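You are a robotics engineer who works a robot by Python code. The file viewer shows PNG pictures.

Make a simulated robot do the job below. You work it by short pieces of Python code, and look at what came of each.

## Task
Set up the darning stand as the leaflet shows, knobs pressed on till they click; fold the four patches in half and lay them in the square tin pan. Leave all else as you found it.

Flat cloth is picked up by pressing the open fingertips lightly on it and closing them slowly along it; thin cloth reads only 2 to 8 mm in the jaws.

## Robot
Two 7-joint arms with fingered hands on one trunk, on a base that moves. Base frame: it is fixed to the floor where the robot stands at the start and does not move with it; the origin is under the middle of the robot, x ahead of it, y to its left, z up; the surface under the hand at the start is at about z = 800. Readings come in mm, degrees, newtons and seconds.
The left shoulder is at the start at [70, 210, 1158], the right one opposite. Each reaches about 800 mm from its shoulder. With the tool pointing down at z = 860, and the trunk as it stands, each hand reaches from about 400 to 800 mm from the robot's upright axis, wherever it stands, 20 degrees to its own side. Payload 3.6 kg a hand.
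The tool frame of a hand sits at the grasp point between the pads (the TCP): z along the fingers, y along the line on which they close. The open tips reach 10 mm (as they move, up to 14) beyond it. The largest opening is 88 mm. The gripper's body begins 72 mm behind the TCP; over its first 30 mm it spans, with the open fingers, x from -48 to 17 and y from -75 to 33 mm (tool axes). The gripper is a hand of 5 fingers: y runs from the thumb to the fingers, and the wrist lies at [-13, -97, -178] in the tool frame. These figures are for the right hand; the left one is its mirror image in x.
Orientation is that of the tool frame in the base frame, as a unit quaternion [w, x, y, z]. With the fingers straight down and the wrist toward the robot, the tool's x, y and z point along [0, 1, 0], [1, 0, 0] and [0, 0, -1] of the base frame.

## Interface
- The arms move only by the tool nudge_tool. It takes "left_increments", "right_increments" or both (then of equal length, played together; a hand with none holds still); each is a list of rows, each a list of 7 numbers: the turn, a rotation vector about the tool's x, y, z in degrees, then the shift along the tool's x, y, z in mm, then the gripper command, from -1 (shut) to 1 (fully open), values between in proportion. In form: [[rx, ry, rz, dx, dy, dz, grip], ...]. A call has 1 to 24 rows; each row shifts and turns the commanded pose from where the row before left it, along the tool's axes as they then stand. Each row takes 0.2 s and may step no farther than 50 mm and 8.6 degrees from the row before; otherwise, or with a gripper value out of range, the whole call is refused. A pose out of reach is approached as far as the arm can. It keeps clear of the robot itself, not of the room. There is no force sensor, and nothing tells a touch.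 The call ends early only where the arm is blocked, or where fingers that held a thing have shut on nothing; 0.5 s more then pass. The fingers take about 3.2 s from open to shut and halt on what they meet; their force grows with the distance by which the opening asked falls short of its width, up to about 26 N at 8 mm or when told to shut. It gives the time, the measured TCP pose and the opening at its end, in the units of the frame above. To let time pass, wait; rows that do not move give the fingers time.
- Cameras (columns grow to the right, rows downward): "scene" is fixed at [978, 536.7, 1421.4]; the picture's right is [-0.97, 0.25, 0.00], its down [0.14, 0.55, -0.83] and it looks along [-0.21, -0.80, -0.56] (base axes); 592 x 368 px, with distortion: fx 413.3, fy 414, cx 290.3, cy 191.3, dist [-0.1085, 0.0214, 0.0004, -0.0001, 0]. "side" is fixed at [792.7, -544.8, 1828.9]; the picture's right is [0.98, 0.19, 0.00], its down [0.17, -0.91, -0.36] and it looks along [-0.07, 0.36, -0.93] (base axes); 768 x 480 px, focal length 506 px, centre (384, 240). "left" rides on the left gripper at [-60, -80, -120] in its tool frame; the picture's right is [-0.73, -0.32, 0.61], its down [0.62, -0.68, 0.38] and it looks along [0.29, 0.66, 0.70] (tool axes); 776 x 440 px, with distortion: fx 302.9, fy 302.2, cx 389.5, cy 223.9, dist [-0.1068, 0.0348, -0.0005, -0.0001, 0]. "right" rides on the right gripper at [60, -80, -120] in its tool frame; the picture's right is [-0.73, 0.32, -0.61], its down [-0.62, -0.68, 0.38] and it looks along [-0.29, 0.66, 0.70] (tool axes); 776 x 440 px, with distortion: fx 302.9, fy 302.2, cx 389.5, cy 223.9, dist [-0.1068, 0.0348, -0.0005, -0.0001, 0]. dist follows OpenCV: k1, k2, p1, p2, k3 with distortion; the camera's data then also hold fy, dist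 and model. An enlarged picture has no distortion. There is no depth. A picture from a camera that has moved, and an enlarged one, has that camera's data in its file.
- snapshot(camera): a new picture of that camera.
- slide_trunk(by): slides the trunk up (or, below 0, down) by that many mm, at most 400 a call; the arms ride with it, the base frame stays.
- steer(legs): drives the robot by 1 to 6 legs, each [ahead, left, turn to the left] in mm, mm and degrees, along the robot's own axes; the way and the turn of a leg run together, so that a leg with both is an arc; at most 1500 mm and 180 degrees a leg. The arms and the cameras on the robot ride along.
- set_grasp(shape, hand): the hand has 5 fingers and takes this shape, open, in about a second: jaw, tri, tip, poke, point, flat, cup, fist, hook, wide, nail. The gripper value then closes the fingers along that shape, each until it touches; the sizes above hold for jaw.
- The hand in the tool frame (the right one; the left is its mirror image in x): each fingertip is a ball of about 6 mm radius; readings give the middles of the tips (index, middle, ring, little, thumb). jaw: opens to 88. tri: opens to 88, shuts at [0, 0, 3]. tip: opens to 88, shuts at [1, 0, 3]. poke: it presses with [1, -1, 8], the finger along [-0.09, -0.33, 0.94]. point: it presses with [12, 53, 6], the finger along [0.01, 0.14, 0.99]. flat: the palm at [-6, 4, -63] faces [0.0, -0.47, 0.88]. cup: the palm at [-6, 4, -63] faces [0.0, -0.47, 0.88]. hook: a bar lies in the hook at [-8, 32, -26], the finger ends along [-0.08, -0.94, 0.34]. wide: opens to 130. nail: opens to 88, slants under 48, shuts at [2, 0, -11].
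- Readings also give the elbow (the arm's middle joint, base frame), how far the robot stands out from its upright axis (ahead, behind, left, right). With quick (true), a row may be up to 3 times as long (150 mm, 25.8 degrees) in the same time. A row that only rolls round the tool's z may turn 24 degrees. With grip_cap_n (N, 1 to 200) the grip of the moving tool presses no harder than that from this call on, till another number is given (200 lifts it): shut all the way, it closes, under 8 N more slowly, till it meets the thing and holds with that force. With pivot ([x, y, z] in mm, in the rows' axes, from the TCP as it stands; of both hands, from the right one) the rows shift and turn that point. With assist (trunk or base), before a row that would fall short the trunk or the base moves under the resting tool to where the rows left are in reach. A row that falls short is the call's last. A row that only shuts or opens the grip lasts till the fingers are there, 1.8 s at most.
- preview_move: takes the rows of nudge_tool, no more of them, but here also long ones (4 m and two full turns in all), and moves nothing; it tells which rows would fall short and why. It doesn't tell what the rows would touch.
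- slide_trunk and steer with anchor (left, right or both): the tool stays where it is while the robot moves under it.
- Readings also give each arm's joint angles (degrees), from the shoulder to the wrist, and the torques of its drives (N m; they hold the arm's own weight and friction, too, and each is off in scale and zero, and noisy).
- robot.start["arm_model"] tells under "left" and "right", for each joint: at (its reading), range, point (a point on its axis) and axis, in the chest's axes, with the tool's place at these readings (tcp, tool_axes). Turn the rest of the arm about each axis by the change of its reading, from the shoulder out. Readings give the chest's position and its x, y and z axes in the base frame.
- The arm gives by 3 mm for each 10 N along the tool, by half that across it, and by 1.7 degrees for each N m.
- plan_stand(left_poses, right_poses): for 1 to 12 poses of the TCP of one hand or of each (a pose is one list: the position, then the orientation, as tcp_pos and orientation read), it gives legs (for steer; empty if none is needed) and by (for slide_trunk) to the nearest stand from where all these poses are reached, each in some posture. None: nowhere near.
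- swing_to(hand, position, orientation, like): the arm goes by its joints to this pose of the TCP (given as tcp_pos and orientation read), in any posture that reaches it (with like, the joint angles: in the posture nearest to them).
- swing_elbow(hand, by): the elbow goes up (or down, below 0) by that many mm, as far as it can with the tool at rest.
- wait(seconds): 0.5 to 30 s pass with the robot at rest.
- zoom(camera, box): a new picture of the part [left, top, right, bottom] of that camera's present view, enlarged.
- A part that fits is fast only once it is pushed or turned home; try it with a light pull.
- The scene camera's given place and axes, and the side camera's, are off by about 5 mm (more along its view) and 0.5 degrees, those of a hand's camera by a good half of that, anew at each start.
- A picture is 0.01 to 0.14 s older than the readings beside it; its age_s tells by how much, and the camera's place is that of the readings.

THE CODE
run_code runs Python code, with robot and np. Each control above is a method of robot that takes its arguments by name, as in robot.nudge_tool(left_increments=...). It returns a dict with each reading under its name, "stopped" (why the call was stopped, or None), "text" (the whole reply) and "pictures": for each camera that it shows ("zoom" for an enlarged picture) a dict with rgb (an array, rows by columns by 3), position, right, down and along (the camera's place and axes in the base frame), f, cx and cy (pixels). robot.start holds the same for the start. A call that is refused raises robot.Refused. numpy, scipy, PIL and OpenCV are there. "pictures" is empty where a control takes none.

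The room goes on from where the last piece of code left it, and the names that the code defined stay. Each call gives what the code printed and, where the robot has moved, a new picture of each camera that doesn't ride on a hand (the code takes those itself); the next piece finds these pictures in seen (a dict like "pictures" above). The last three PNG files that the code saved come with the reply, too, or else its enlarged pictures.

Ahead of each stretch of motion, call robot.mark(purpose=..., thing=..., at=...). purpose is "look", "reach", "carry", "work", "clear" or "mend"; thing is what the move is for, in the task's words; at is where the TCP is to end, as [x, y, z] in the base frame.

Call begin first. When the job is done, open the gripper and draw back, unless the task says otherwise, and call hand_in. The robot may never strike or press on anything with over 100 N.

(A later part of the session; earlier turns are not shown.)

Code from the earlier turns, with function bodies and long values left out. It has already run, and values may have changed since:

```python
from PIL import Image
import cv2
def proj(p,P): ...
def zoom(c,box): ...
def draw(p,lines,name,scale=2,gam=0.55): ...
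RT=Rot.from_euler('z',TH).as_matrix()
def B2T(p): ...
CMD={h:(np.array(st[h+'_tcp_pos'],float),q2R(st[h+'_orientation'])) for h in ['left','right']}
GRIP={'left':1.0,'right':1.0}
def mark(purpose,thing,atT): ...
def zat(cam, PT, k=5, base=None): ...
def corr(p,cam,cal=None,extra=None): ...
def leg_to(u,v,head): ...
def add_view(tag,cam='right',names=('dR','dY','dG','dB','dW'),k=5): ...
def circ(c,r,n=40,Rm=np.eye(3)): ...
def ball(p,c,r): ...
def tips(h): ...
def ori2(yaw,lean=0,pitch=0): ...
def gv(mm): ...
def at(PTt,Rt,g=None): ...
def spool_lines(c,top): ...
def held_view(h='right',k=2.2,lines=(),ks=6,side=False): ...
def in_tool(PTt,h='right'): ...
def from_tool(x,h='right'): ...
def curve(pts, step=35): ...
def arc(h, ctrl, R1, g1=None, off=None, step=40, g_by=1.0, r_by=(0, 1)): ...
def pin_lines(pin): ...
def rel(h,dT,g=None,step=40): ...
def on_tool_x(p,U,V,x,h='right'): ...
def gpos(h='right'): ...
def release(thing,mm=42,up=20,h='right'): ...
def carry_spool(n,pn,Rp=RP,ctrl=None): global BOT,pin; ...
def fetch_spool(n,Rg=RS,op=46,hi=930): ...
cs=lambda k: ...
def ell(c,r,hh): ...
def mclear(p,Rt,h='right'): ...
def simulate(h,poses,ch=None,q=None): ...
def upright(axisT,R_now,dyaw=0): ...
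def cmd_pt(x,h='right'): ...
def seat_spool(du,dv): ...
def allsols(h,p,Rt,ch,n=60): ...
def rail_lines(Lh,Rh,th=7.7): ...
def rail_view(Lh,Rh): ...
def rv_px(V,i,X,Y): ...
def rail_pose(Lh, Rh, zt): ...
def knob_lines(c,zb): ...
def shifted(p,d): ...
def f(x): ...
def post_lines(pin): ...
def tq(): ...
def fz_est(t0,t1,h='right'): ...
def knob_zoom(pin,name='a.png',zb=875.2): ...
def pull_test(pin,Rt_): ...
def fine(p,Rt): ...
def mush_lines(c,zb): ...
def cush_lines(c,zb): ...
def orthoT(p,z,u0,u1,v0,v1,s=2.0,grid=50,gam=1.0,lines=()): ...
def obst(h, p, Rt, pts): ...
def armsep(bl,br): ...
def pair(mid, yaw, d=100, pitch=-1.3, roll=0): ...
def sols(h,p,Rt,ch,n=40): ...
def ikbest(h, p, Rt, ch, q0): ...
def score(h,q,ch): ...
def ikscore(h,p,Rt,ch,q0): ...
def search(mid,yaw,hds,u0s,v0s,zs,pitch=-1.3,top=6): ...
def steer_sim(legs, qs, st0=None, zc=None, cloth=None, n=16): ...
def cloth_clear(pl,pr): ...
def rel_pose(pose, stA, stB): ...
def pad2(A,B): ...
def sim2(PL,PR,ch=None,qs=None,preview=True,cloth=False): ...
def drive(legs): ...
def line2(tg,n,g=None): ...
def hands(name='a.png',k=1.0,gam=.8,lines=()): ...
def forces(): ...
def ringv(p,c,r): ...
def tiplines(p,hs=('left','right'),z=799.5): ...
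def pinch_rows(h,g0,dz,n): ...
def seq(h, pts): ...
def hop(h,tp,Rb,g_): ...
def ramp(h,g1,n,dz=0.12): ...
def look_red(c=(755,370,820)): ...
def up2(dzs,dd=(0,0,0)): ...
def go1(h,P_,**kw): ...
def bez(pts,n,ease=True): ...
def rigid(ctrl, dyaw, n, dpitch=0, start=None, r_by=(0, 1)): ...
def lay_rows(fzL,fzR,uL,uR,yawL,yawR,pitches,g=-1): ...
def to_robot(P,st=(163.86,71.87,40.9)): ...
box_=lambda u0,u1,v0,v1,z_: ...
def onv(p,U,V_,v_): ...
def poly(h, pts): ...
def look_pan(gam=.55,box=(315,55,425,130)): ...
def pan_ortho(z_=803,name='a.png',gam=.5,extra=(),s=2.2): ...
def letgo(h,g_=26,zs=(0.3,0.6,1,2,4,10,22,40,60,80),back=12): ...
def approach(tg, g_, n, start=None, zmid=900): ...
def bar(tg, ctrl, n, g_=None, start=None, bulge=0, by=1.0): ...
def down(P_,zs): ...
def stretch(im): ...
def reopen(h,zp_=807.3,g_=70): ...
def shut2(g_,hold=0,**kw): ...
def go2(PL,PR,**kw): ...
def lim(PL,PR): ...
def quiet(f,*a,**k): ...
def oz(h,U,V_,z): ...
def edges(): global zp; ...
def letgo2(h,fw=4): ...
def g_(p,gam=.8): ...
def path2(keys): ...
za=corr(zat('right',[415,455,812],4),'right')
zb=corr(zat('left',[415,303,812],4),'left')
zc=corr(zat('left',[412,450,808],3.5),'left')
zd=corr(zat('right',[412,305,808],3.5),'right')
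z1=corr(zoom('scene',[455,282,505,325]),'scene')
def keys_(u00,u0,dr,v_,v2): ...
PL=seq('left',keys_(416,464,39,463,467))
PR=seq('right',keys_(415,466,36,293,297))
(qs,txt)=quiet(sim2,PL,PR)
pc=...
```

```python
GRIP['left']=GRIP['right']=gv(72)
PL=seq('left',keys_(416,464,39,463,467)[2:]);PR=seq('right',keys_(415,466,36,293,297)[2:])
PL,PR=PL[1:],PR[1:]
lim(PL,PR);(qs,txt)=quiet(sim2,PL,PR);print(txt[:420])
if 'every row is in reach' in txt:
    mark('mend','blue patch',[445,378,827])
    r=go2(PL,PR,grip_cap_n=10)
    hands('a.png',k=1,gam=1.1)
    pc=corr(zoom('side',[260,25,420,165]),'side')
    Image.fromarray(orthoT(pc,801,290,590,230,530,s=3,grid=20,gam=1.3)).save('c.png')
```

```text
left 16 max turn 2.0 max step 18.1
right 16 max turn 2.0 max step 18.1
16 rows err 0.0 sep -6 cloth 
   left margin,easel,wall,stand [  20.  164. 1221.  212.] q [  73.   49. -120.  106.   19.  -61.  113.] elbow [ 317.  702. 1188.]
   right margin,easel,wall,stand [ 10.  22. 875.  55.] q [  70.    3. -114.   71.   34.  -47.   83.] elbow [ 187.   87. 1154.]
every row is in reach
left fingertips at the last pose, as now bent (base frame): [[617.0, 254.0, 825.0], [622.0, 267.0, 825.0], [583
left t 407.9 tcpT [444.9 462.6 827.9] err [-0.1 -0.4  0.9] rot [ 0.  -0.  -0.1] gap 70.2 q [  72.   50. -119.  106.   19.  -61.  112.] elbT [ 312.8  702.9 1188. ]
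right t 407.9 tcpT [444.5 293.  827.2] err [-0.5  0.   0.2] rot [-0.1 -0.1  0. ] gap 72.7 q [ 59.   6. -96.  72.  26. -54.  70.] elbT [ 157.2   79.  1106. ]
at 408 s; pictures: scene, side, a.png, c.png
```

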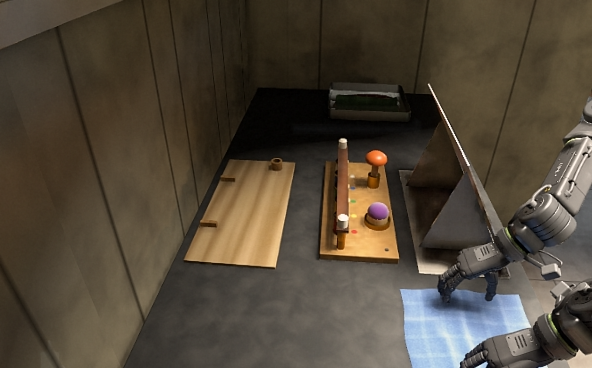

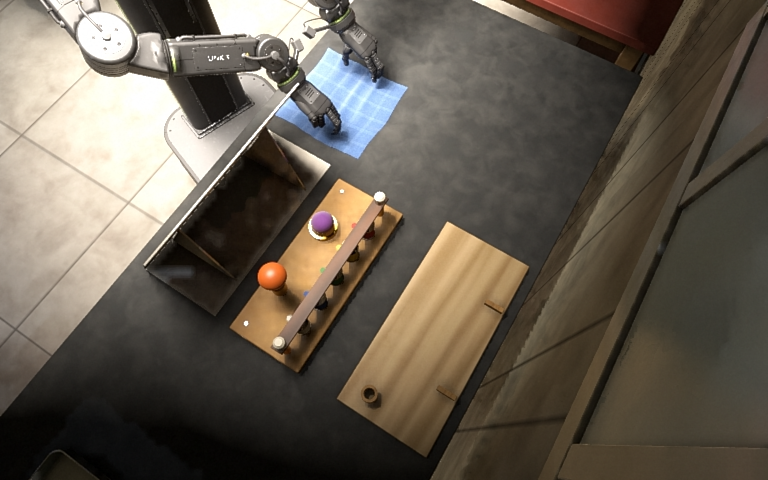

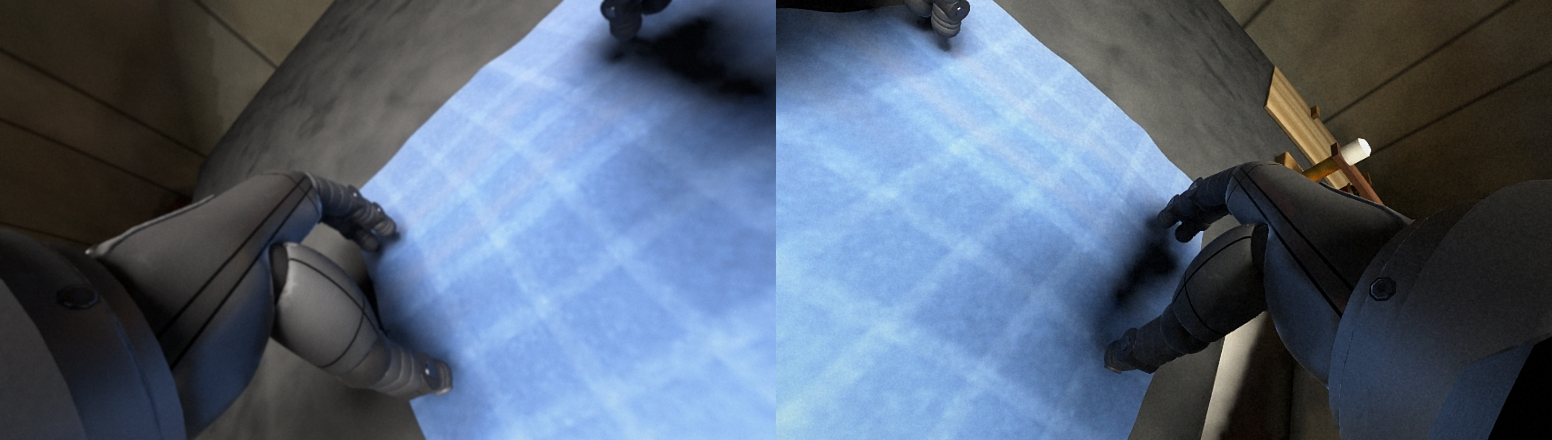

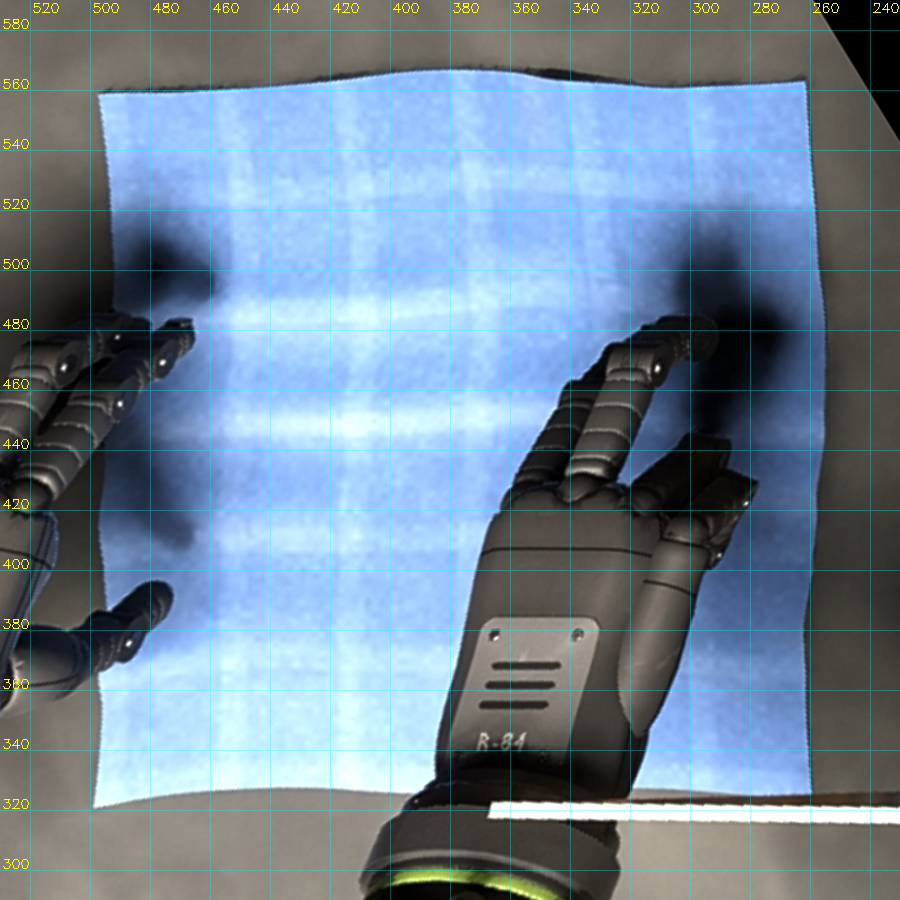

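```python
PL=seq('left',[([439,462.5,824],58,2),([434,462,818],44,3),([433.5,462,813],38,2),([433.5,462,807],38,2),([433.5,463.5,807],38,1)])
PR=seq('right',[([439,293.5,824],58,2),([434,294,818],44,3),([433.5,294,813],38,2),([433.5,294,807.4],38,2),([433.5,292.5,807.4],38,1)])
mark('reach','blue patch',[433.5,378,807])
r=go2(PL,PR,grip_cap_n=10)
hands('a.png',k=1,gam=1.1)
pc=corr(zoom('side',[260,25,420,165]),'side')
Image.fromarray(orthoT(pc,801,290,590,230,530,s=3,grid=20,gam=1.3)).save('c.png')
```

```text
left t 410.5 tcpT [433.2 462.6 810.1] err [-0.3 -0.9  3.1] rot [ 0.   0.  -0.1] gap 37.1 q [  70.   48. -120.  105.   16.  -61.  115.] elbT [ 312.7  697.5 1178. ]
right t 410.5 tcpT [432.5 293.6 810.2] err [-1.   1.1  2.8] rot [ 0.1 -0.1  0. ] gap 37.1 q [ 57.   6. -98.  72.  24. -53.  72.] elbT [ 152.8   79.4 1099. ]
at 411 s; pictures: scene, side, a.png, c.png
```

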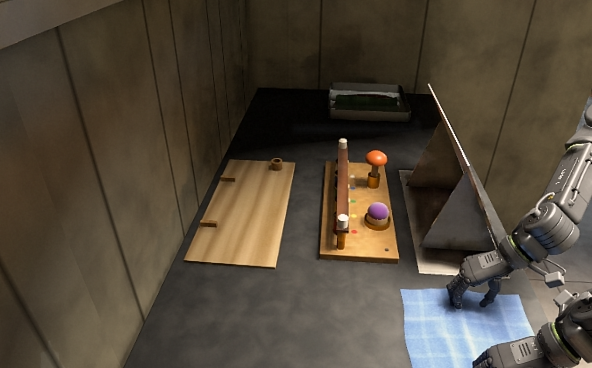

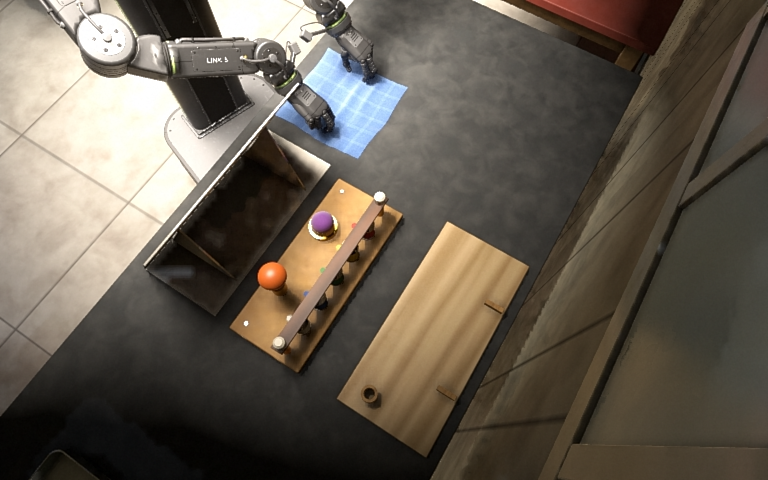

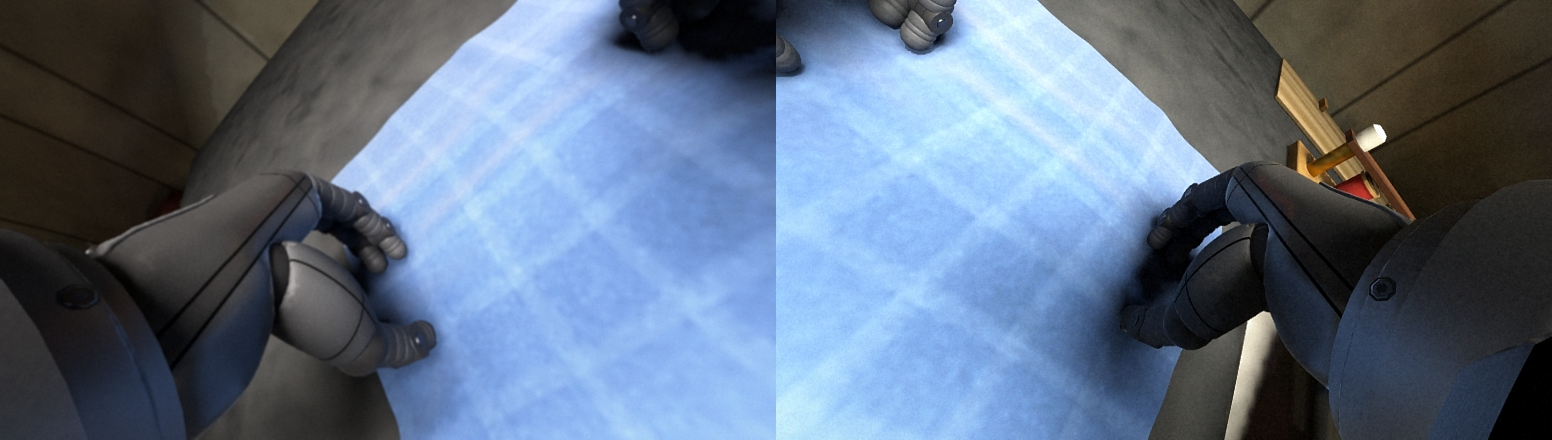

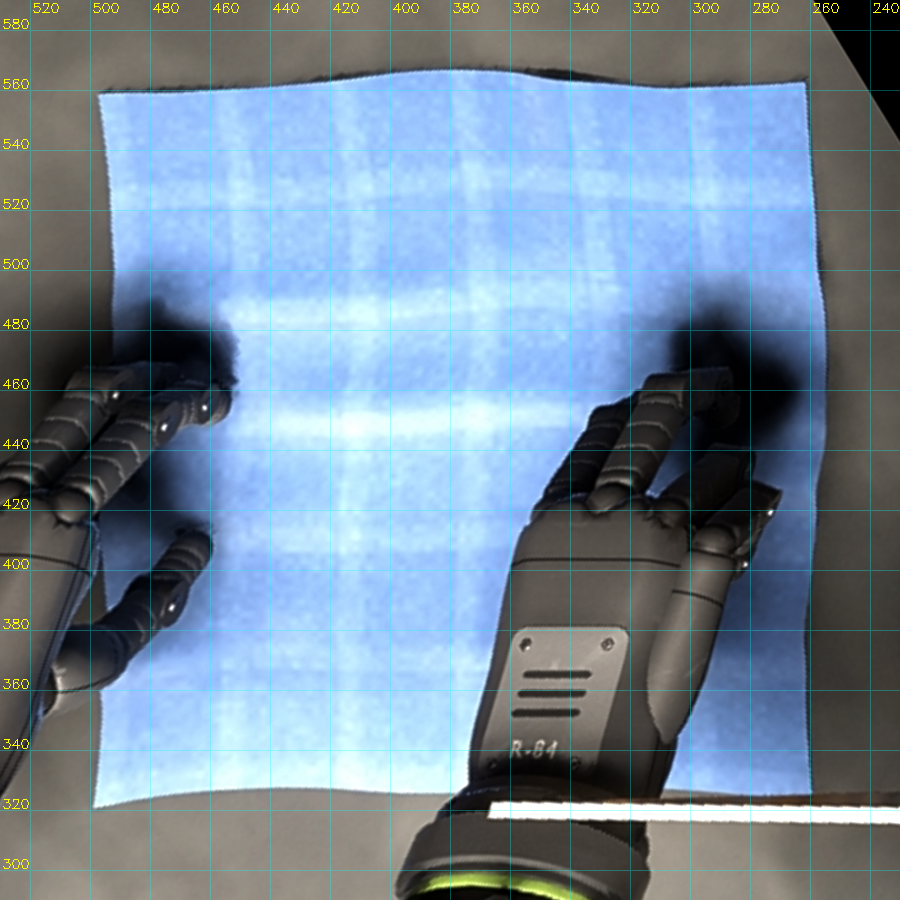

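```python
mark('work','blue patch',[433.5,378,807])
r=shut2(22,grip_cap_n=10)
for h in CMD: print(h,B2T(CMD[h][0]).round(1),GRIP[h])
def pinchview(u_):
    za=corr(zat('right',[u_,452,812],4),'right');zb=corr(zat('left',[u_,303,812],4),'left')
    hands('a.png',k=1,gam=1.1);top=np.array(Image.open('a.png'))
    Image.fromarray(np.vstack([top[:,:1552],np.hstack([g_(za,1.0)[:440,:776],g_(zb,.6)[:440,:776]])])).save('a.png')
    z1=corr(zoom('scene',[440,280,520,350]),'scene');draw(z1,[],'b.png',scale=1.6,gam=.8)
    pc=corr(zoom('side',[260,25,420,165]),'side')
    Image.fromarray(orthoT(pc,801,290,590,230,530,s=3,grid=20,gam=1.3)).save('c.png')
pinchview(433)
```

```text
left t 412.2 tcpT [433.6 462.8 809.2] err [ 0.1 -0.7  2.2] rot [ 0.   0.  -0.1] gap 18.4 q [  70.   48. -120.  105.   16.  -61.  116.] elbT [ 312.7  697.5 1178. ]
right t 412.2 tcpT [433.7 292.7 810. ] err [0.2 0.2 2.6] rot [ 0.1 -0.3 -0.1] gap 16.6 q [ 57.   6. -98.  72.  23. -53.  72.] elbT [ 152.2   78.1 1099. ]
left [433.5 463.5 807. ] -0.5
right [433.5 292.5 807.4] -0.5
at 412 s; pictures: scene, side, a.png, b.png, c.png
```

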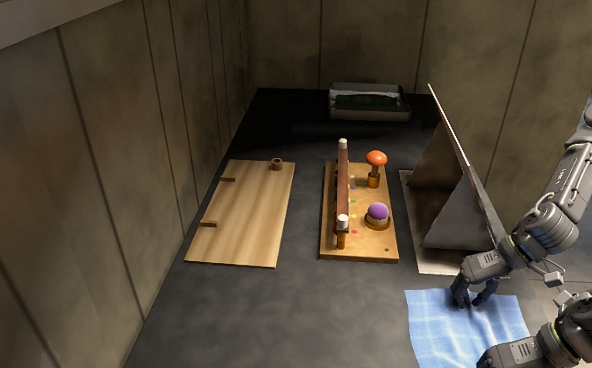

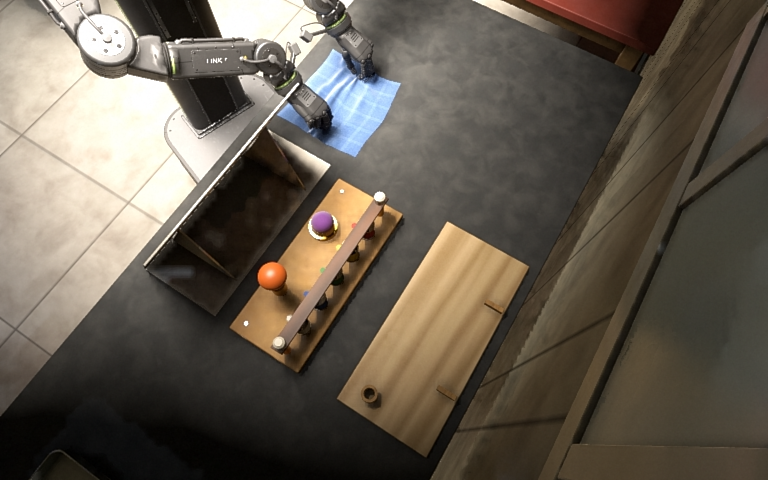

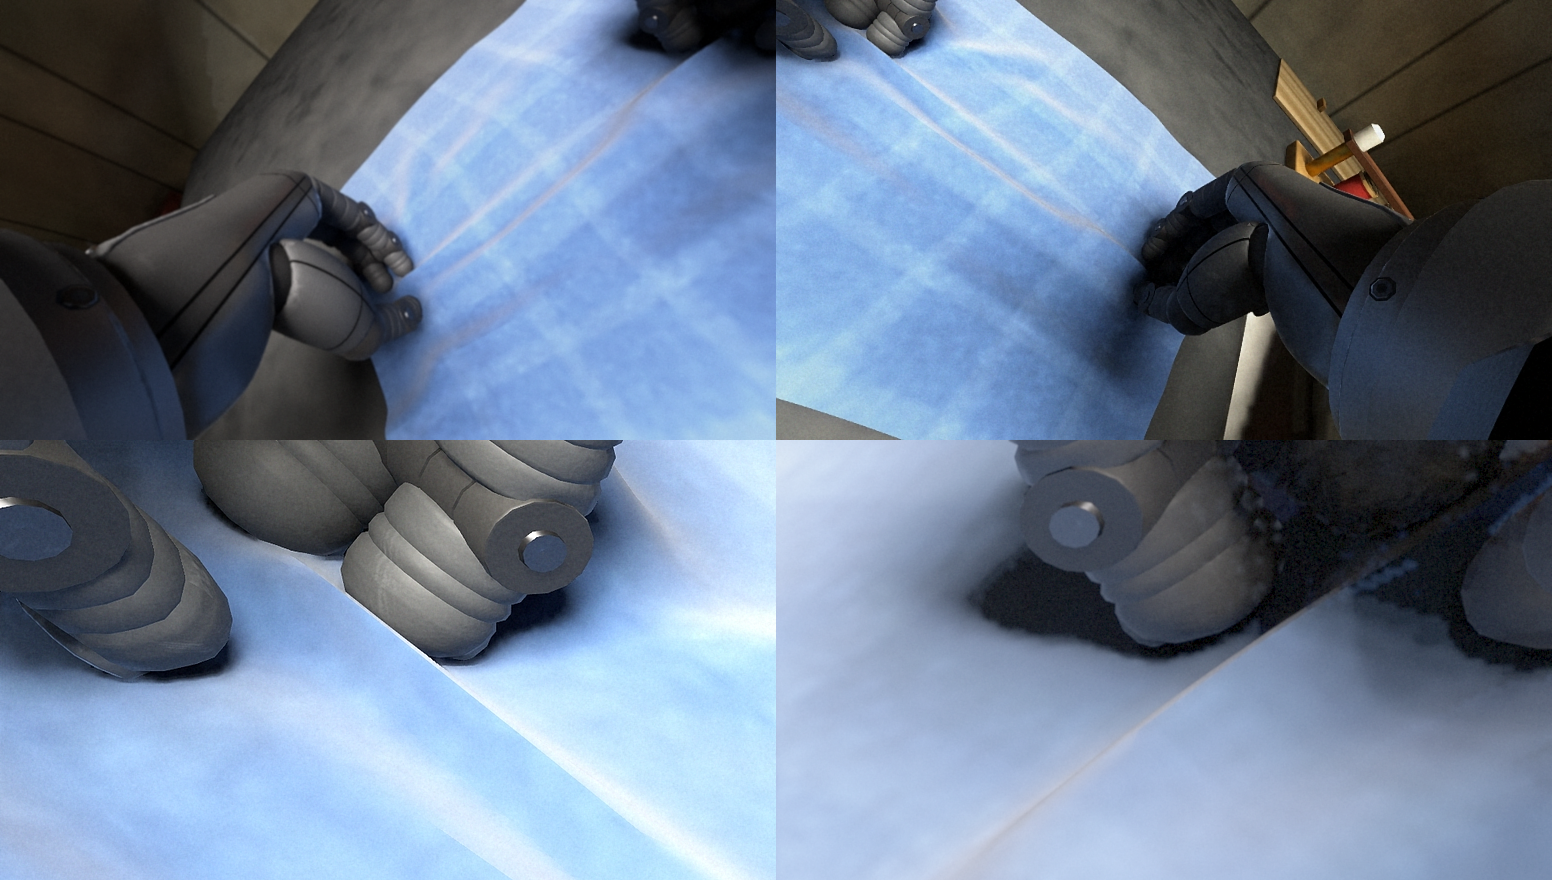

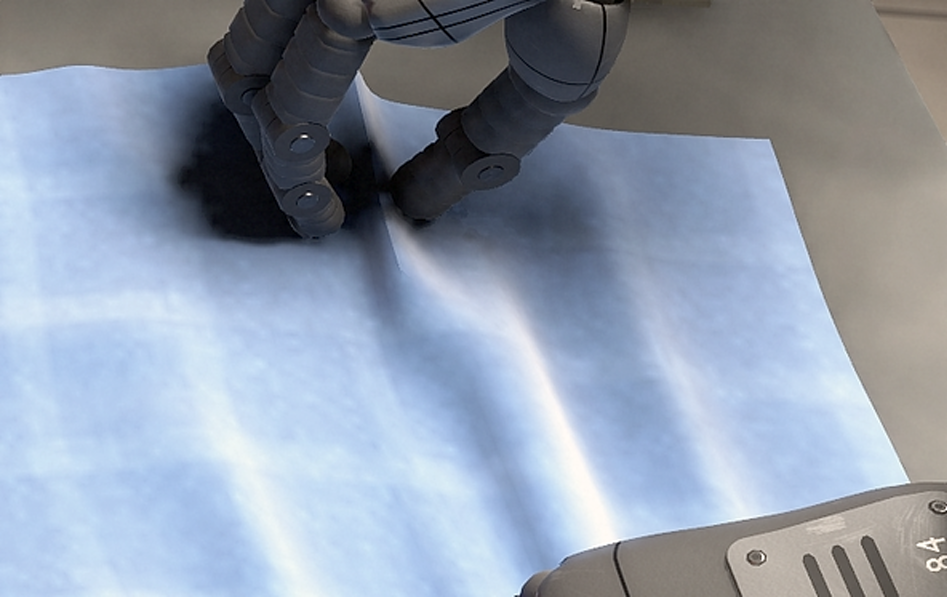

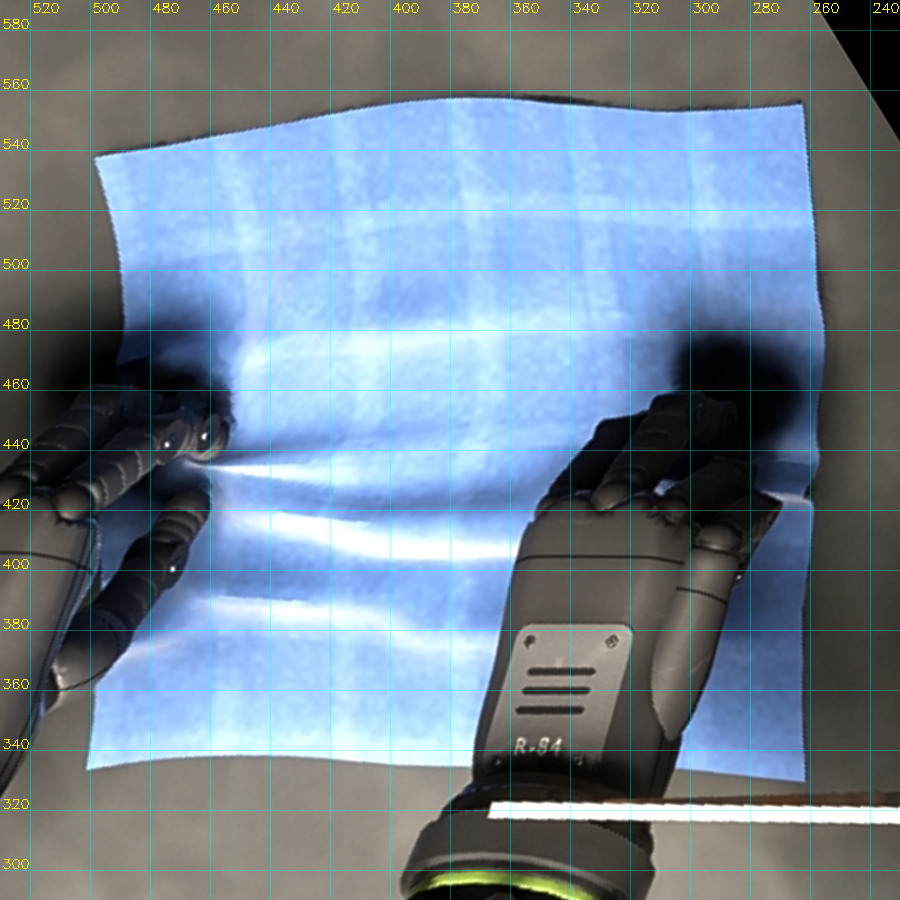

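```python
zc=corr(zat('left',[430,470,806],3),'left');ze=corr(zat('right',[432,470,806],2.5),'right')
Image.fromarray(np.hstack([g_(zc,.8)[:440,:776],g_(ze,.8)[:440,:776]])).save('a.png')
pc=corr(zoom('side',[328,48,388,98]),'side');draw(pc,[],'c.png',scale=1.7,gam=.55)
```

```text
at 412 s; pictures: a.png, c.png
```

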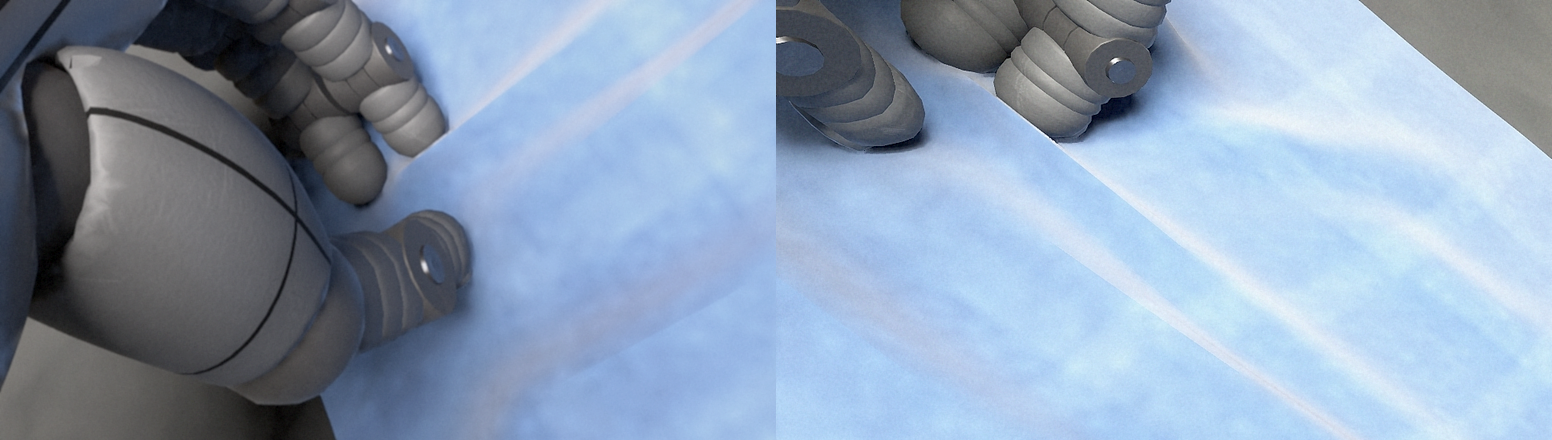

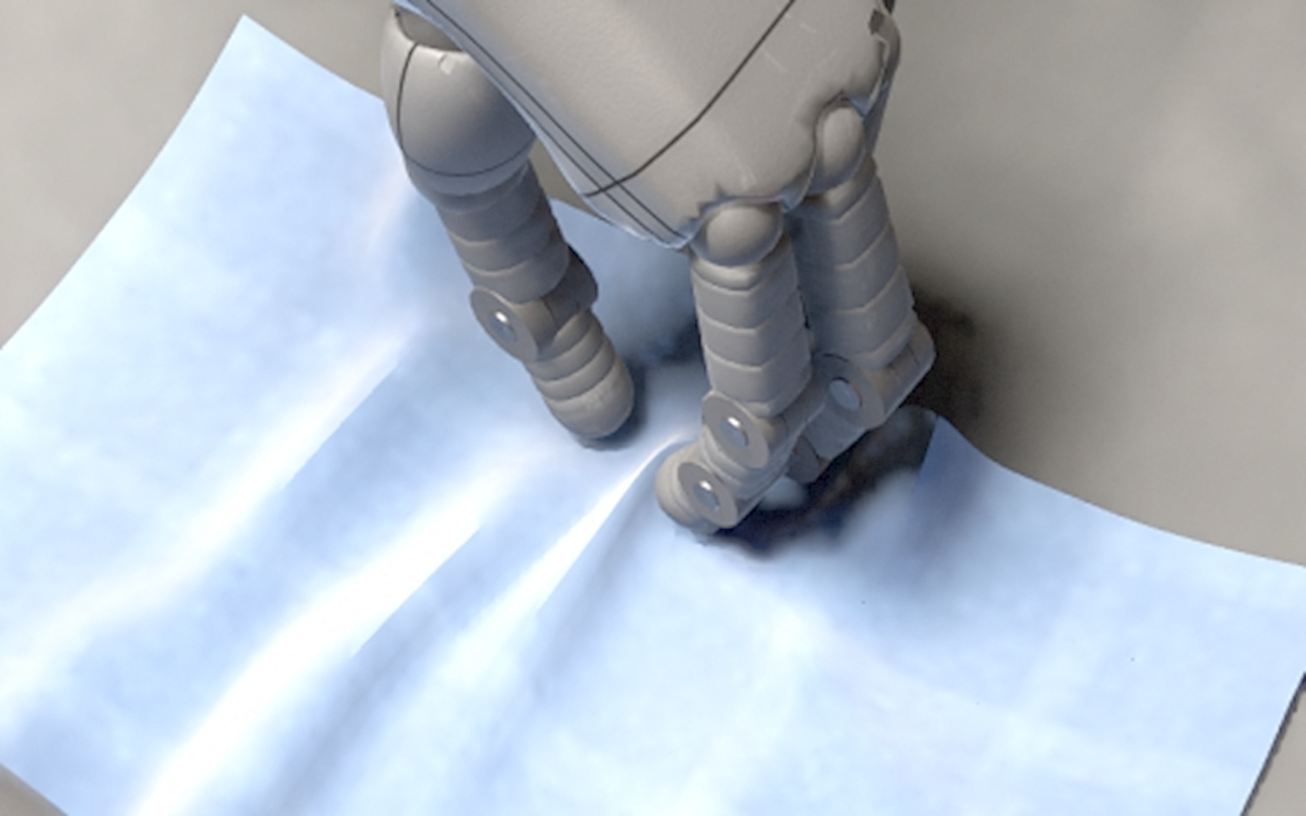

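```python
PL=seq('left',[([433.5,463.5,806.4],22,1),([433.5,463.5,806.4],0,1)])
PR=seq('right',[([433.5,292.5,807.4],22,1),([433.5,292.5,807.4],0,1)])
r=go2(PL,PR,grip_cap_n=10)
for h in CMD: print(h,B2T(CMD[h][0]).round(1),GRIP[h])
pinchview(433)
```

```text
left t 413.6 tcpT [434.7 463.1 810. ] err [ 1.2 -0.4  3.6] rot [-0.1 -0.2 -0.1] gap 8.6 q [  70.   48. -120.  105.   16.  -61.  116.] elbT [ 312.3  698.4 1178. ]
right t 413.6 tcpT [433.9 292.8 809.8] err [0.4 0.3 2.4] rot [ 0.1 -0.3  0. ] gap 7.9 q [ 57.   6. -98.  72.  23. -53.  72.] elbT [ 152.2   78.1 1099. ]
left [433.5 463.5 806.4] -1.0
right [433.5 292.5 807.4] -1.0
at 414 s; pictures: scene, side, a.png, b.png, c.png
```

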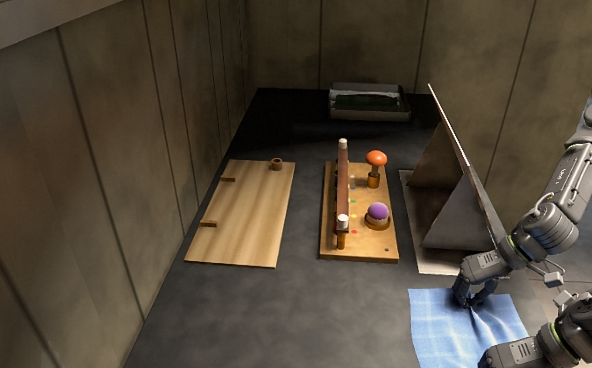

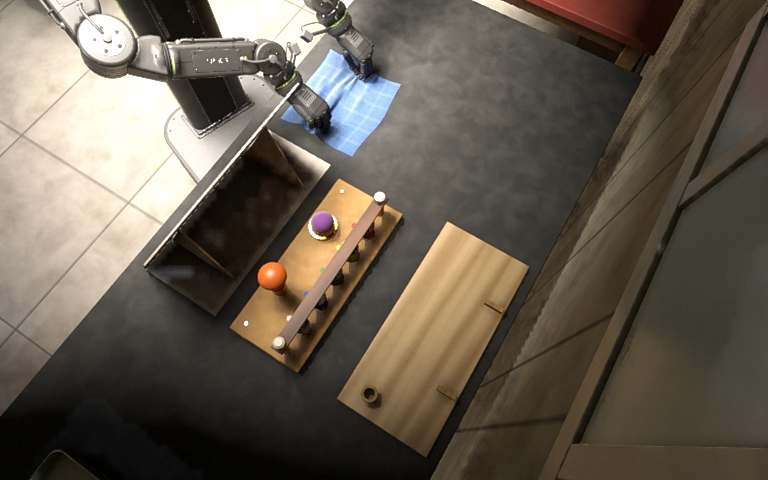

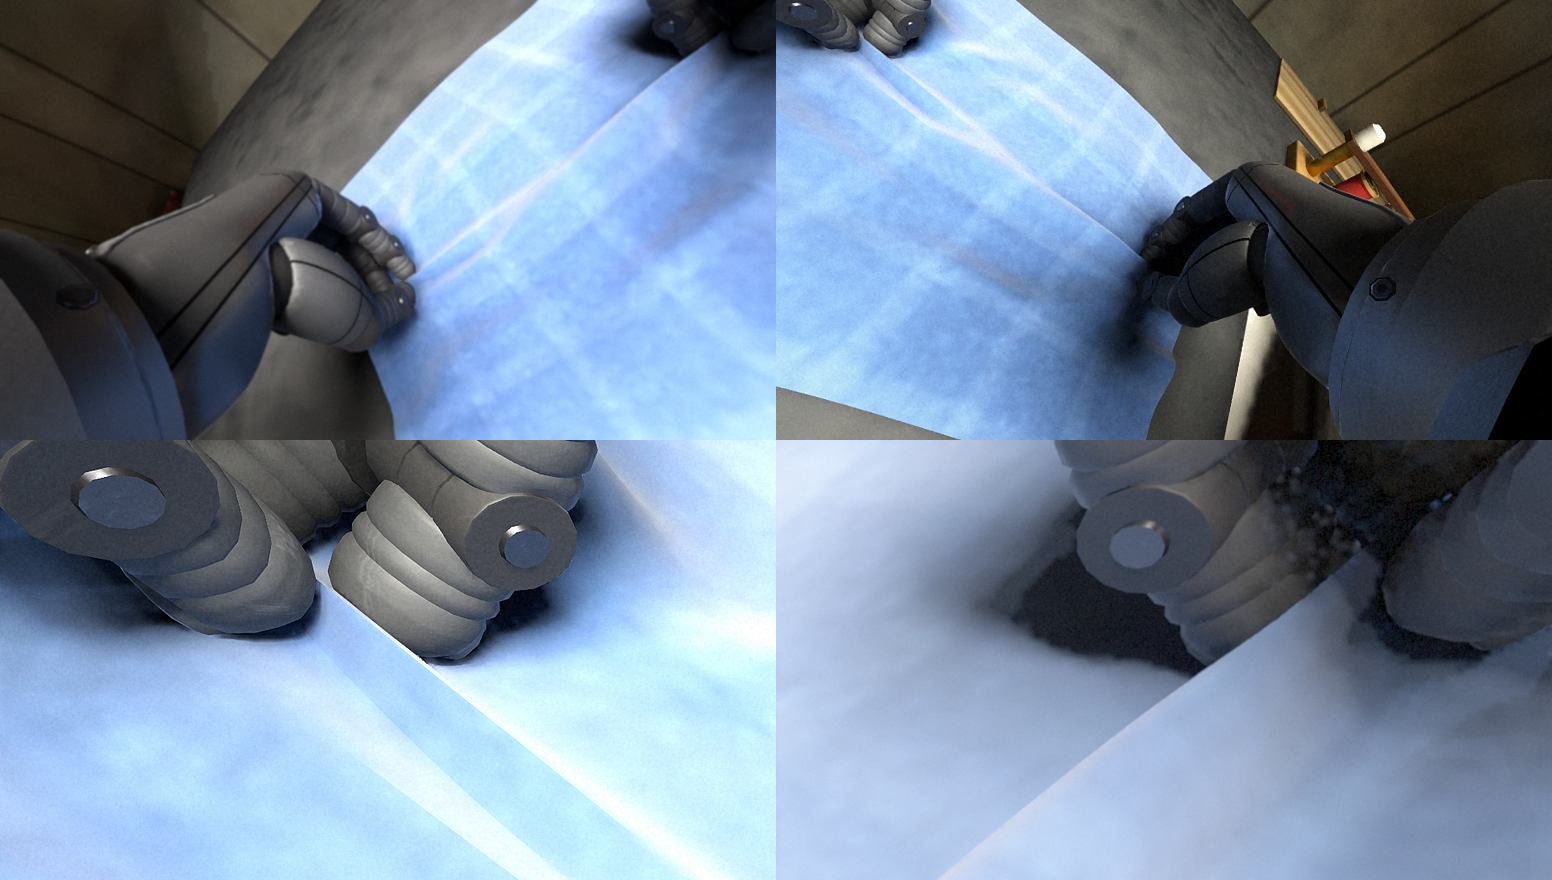

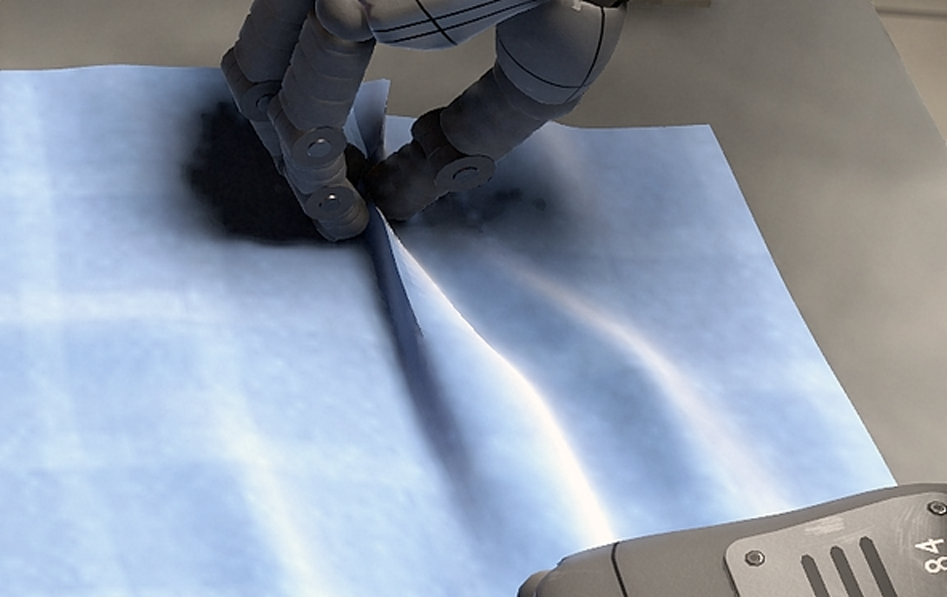

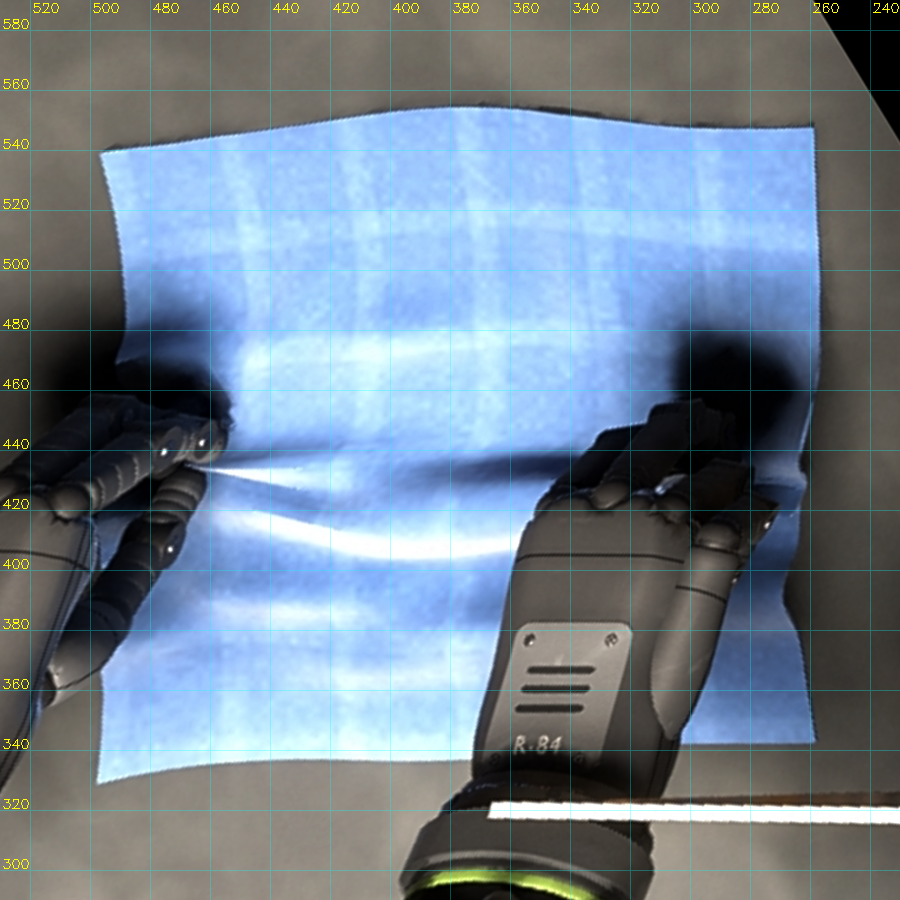

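```python
mark('mend','blue patch',[433.5,378,828])
PL=seq('left',[([433.5,463.5,808.5],6,1),([433.5,463.5,811],12,1),([433.5,463.5,820],20,2),([433,463,836],36,3),([432,463,840],50,3)])
PR=seq('right',[([433.5,292.5,808.4],0,1),([433.5,292.5,809.4],0,1),([433.5,292.5,809.6],0,2),([433.5,292.5,812],0,2),([433.5,293,826],0,4)])
lim(PL,PR)
r=go2(PL,PR,grip_cap_n=8)
for h in CMD: print(h,B2T(CMD[h][0]).round(1),GRIP[h])
pinchview(433)
```

```text
left 10 max turn 0.0 max step 5.3
right 10 max turn 0.0 max step 3.5
left t 416.3 tcpT [431.7 463.2 840. ] err [-0.3  0.2  0. ] rot [ 0.1  0.1 -0.1] gap 48.2 q [  73.   51. -119.  111.   19.  -64.  112.] elbT [ 309.9  710.4 1193. ]
right t 416.3 tcpT [433.  293.  826.1] err [-0.5 -0.   0.1] rot [0. 0. 0.] gap 5.8 q [ 59.   7. -97.  75.  25. -55.  72.] elbT [ 153.7   71.2 1105. ]
left [432. 463. 840.] 0.13636363636363646
right [433.5 293.  826. ] -1.0
at 416 s; pictures: scene, side, a.png, b.png, c.png
```

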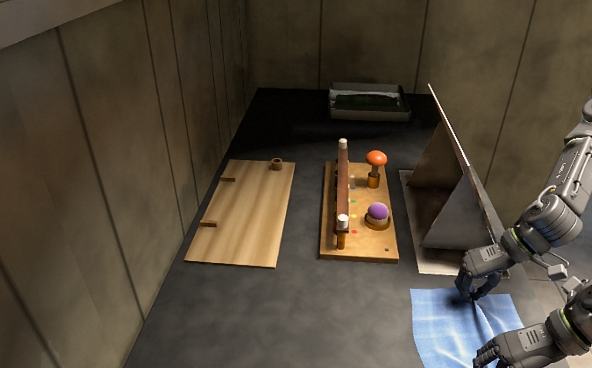

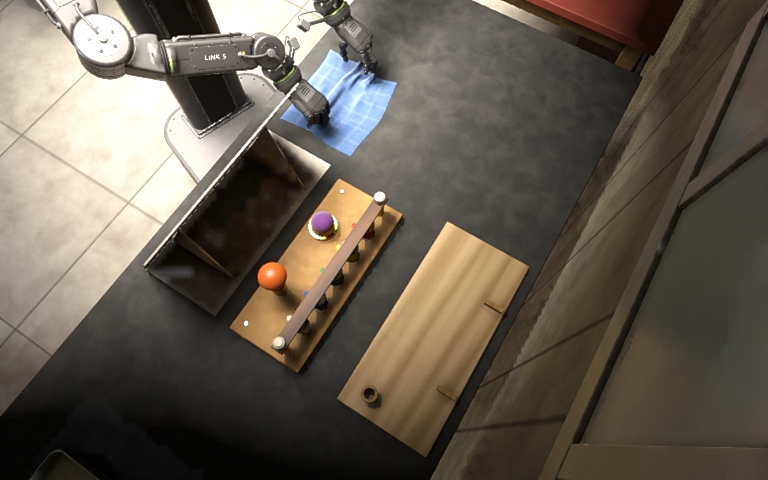

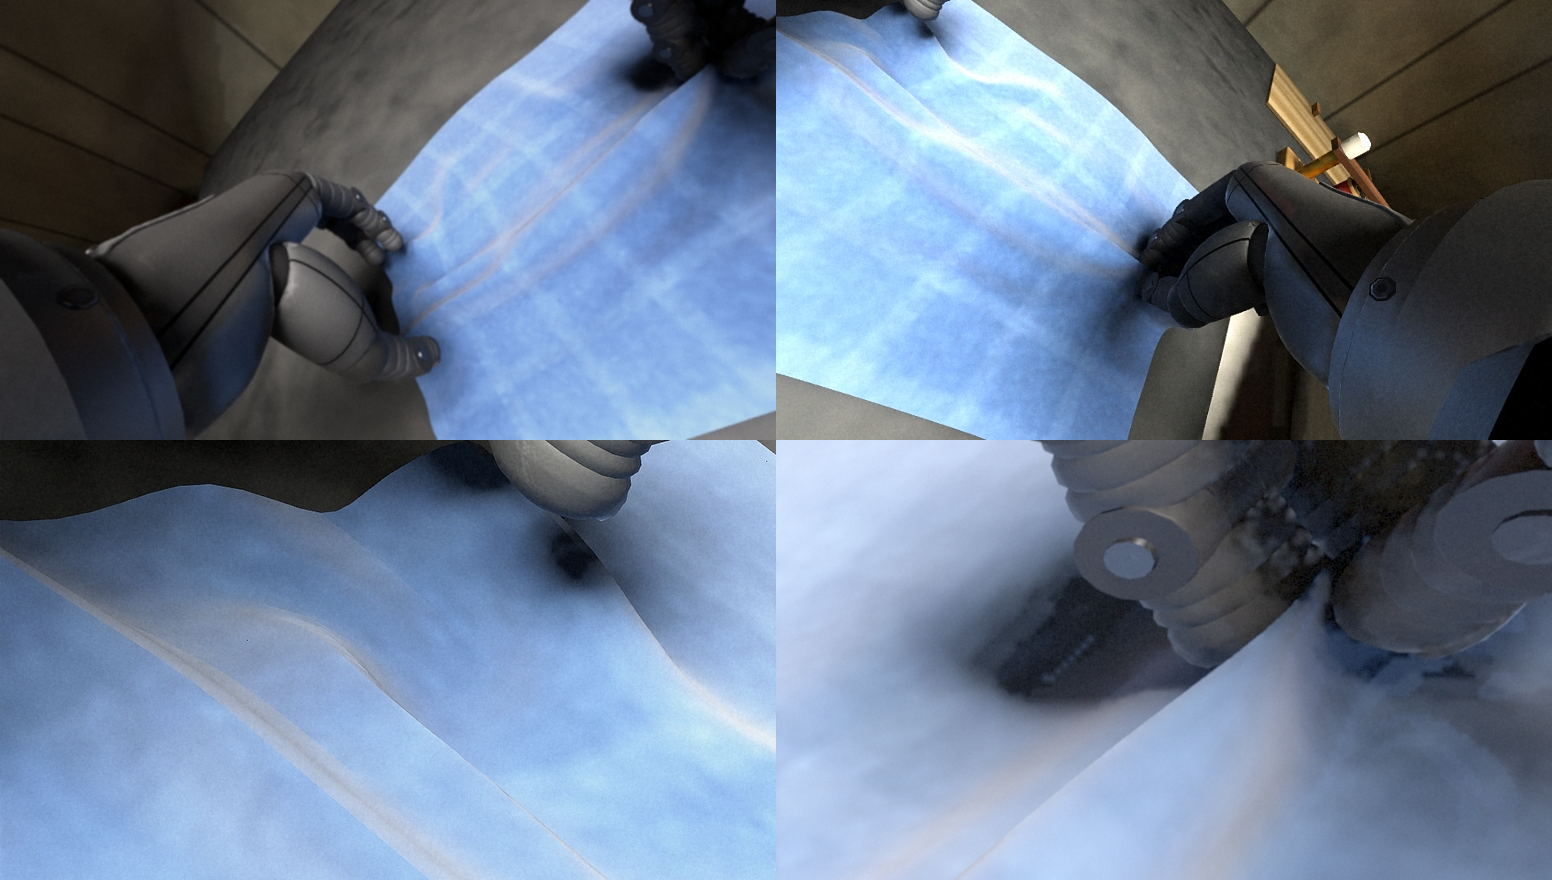

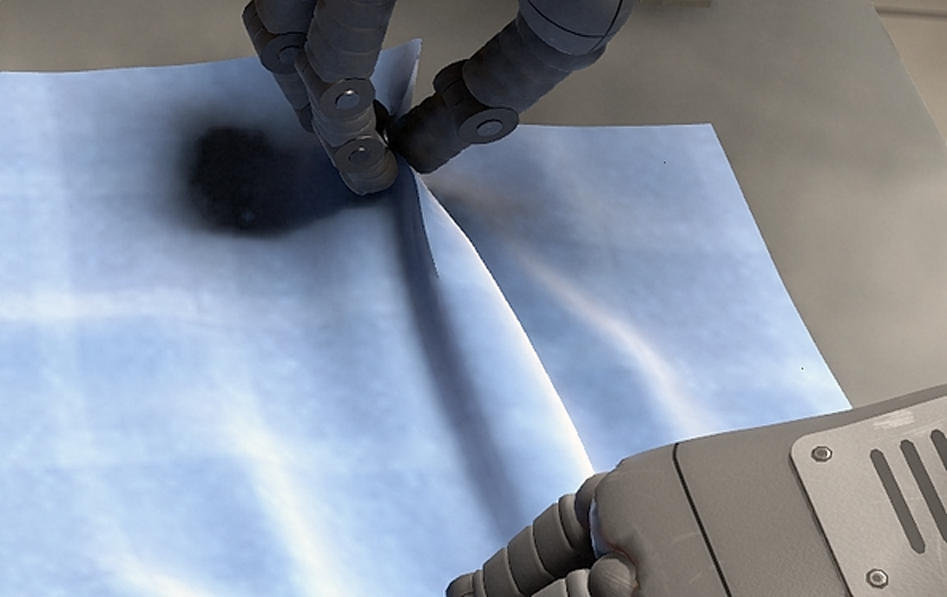

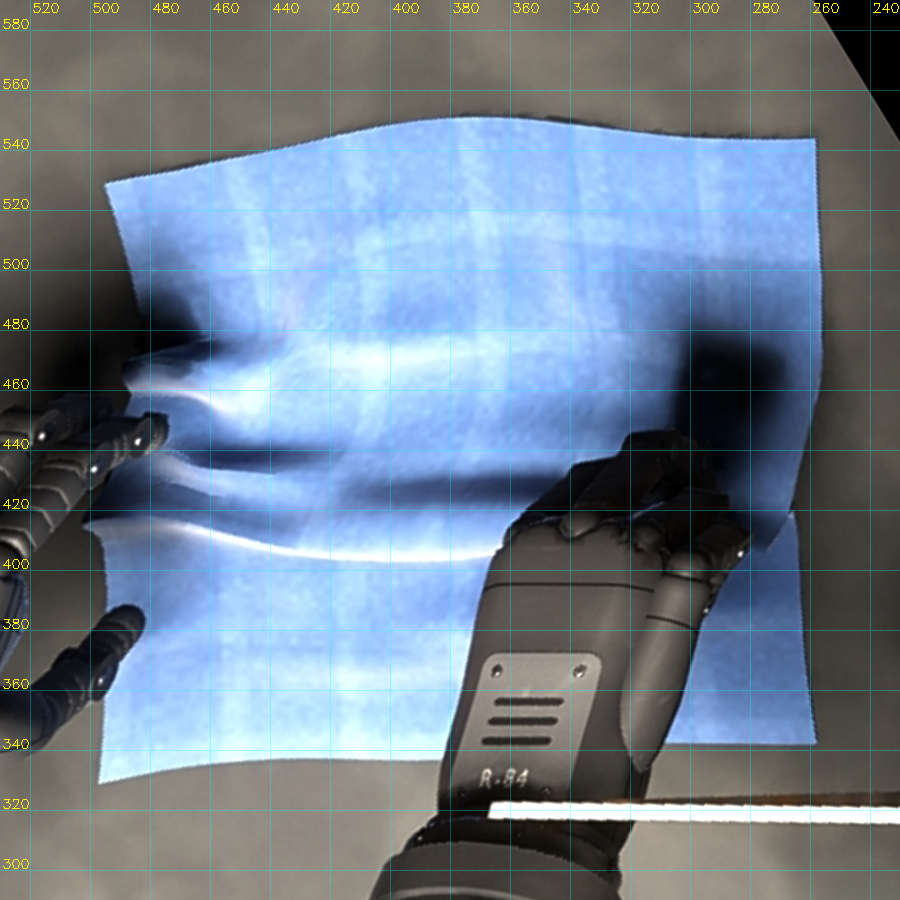

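```python
ze=corr(zat('right',[420,480,808],2.2),'right');zc=corr(zat('left',[420,470,806],2.2),'left')
Image.fromarray(np.hstack([g_(zc,1.1)[:440,:776],g_(ze,1.1)[:440,:776]])).save('a.png')
# the right camera's view laid on the upright plane v=492
us=np.arange(340,520,.2);zs=np.arange(850,770,-.2);UU,ZZ=np.meshgrid(us,zs)
P=np.stack([UU.ravel(),np.full(UU.size,492.),ZZ.ravel()],1)@RT.T
uv=proj(ze,P).astype(np.float32).reshape(*UU.shape,2);im=cv2.remap(np.asarray(ze['rgb']).astype(np.uint8),uv[...,0],uv[...,1],cv2.INTER_CUBIC).copy()
for u_ in range(340,520,20): cv2.line(im,(int((u_-340)*5),0),(int((u_-340)*5),399),(0,255,255),1);cv2.putText(im,str(u_),(int((u_-340)*5)+2,12),0,.45,(255,255,0),1)
for z_ in range(780,850,10): cv2.line(im,(0,int((850-z_)*5)),(899,int((850-z_)*5)),(0,255,255),1);cv2.putText(im,str(z_),(2,int((850-z_)*5)-2),0,.45,(255,255,0),1)
Image.fromarray(im).save('b.png')
pc=corr(zoom('side',[315,48,395,118]),'side');draw(pc,[],'c.png',scale=1.7,gam=1.3)
```

```text
at 416 s; pictures: a.png, b.png, c.png
```

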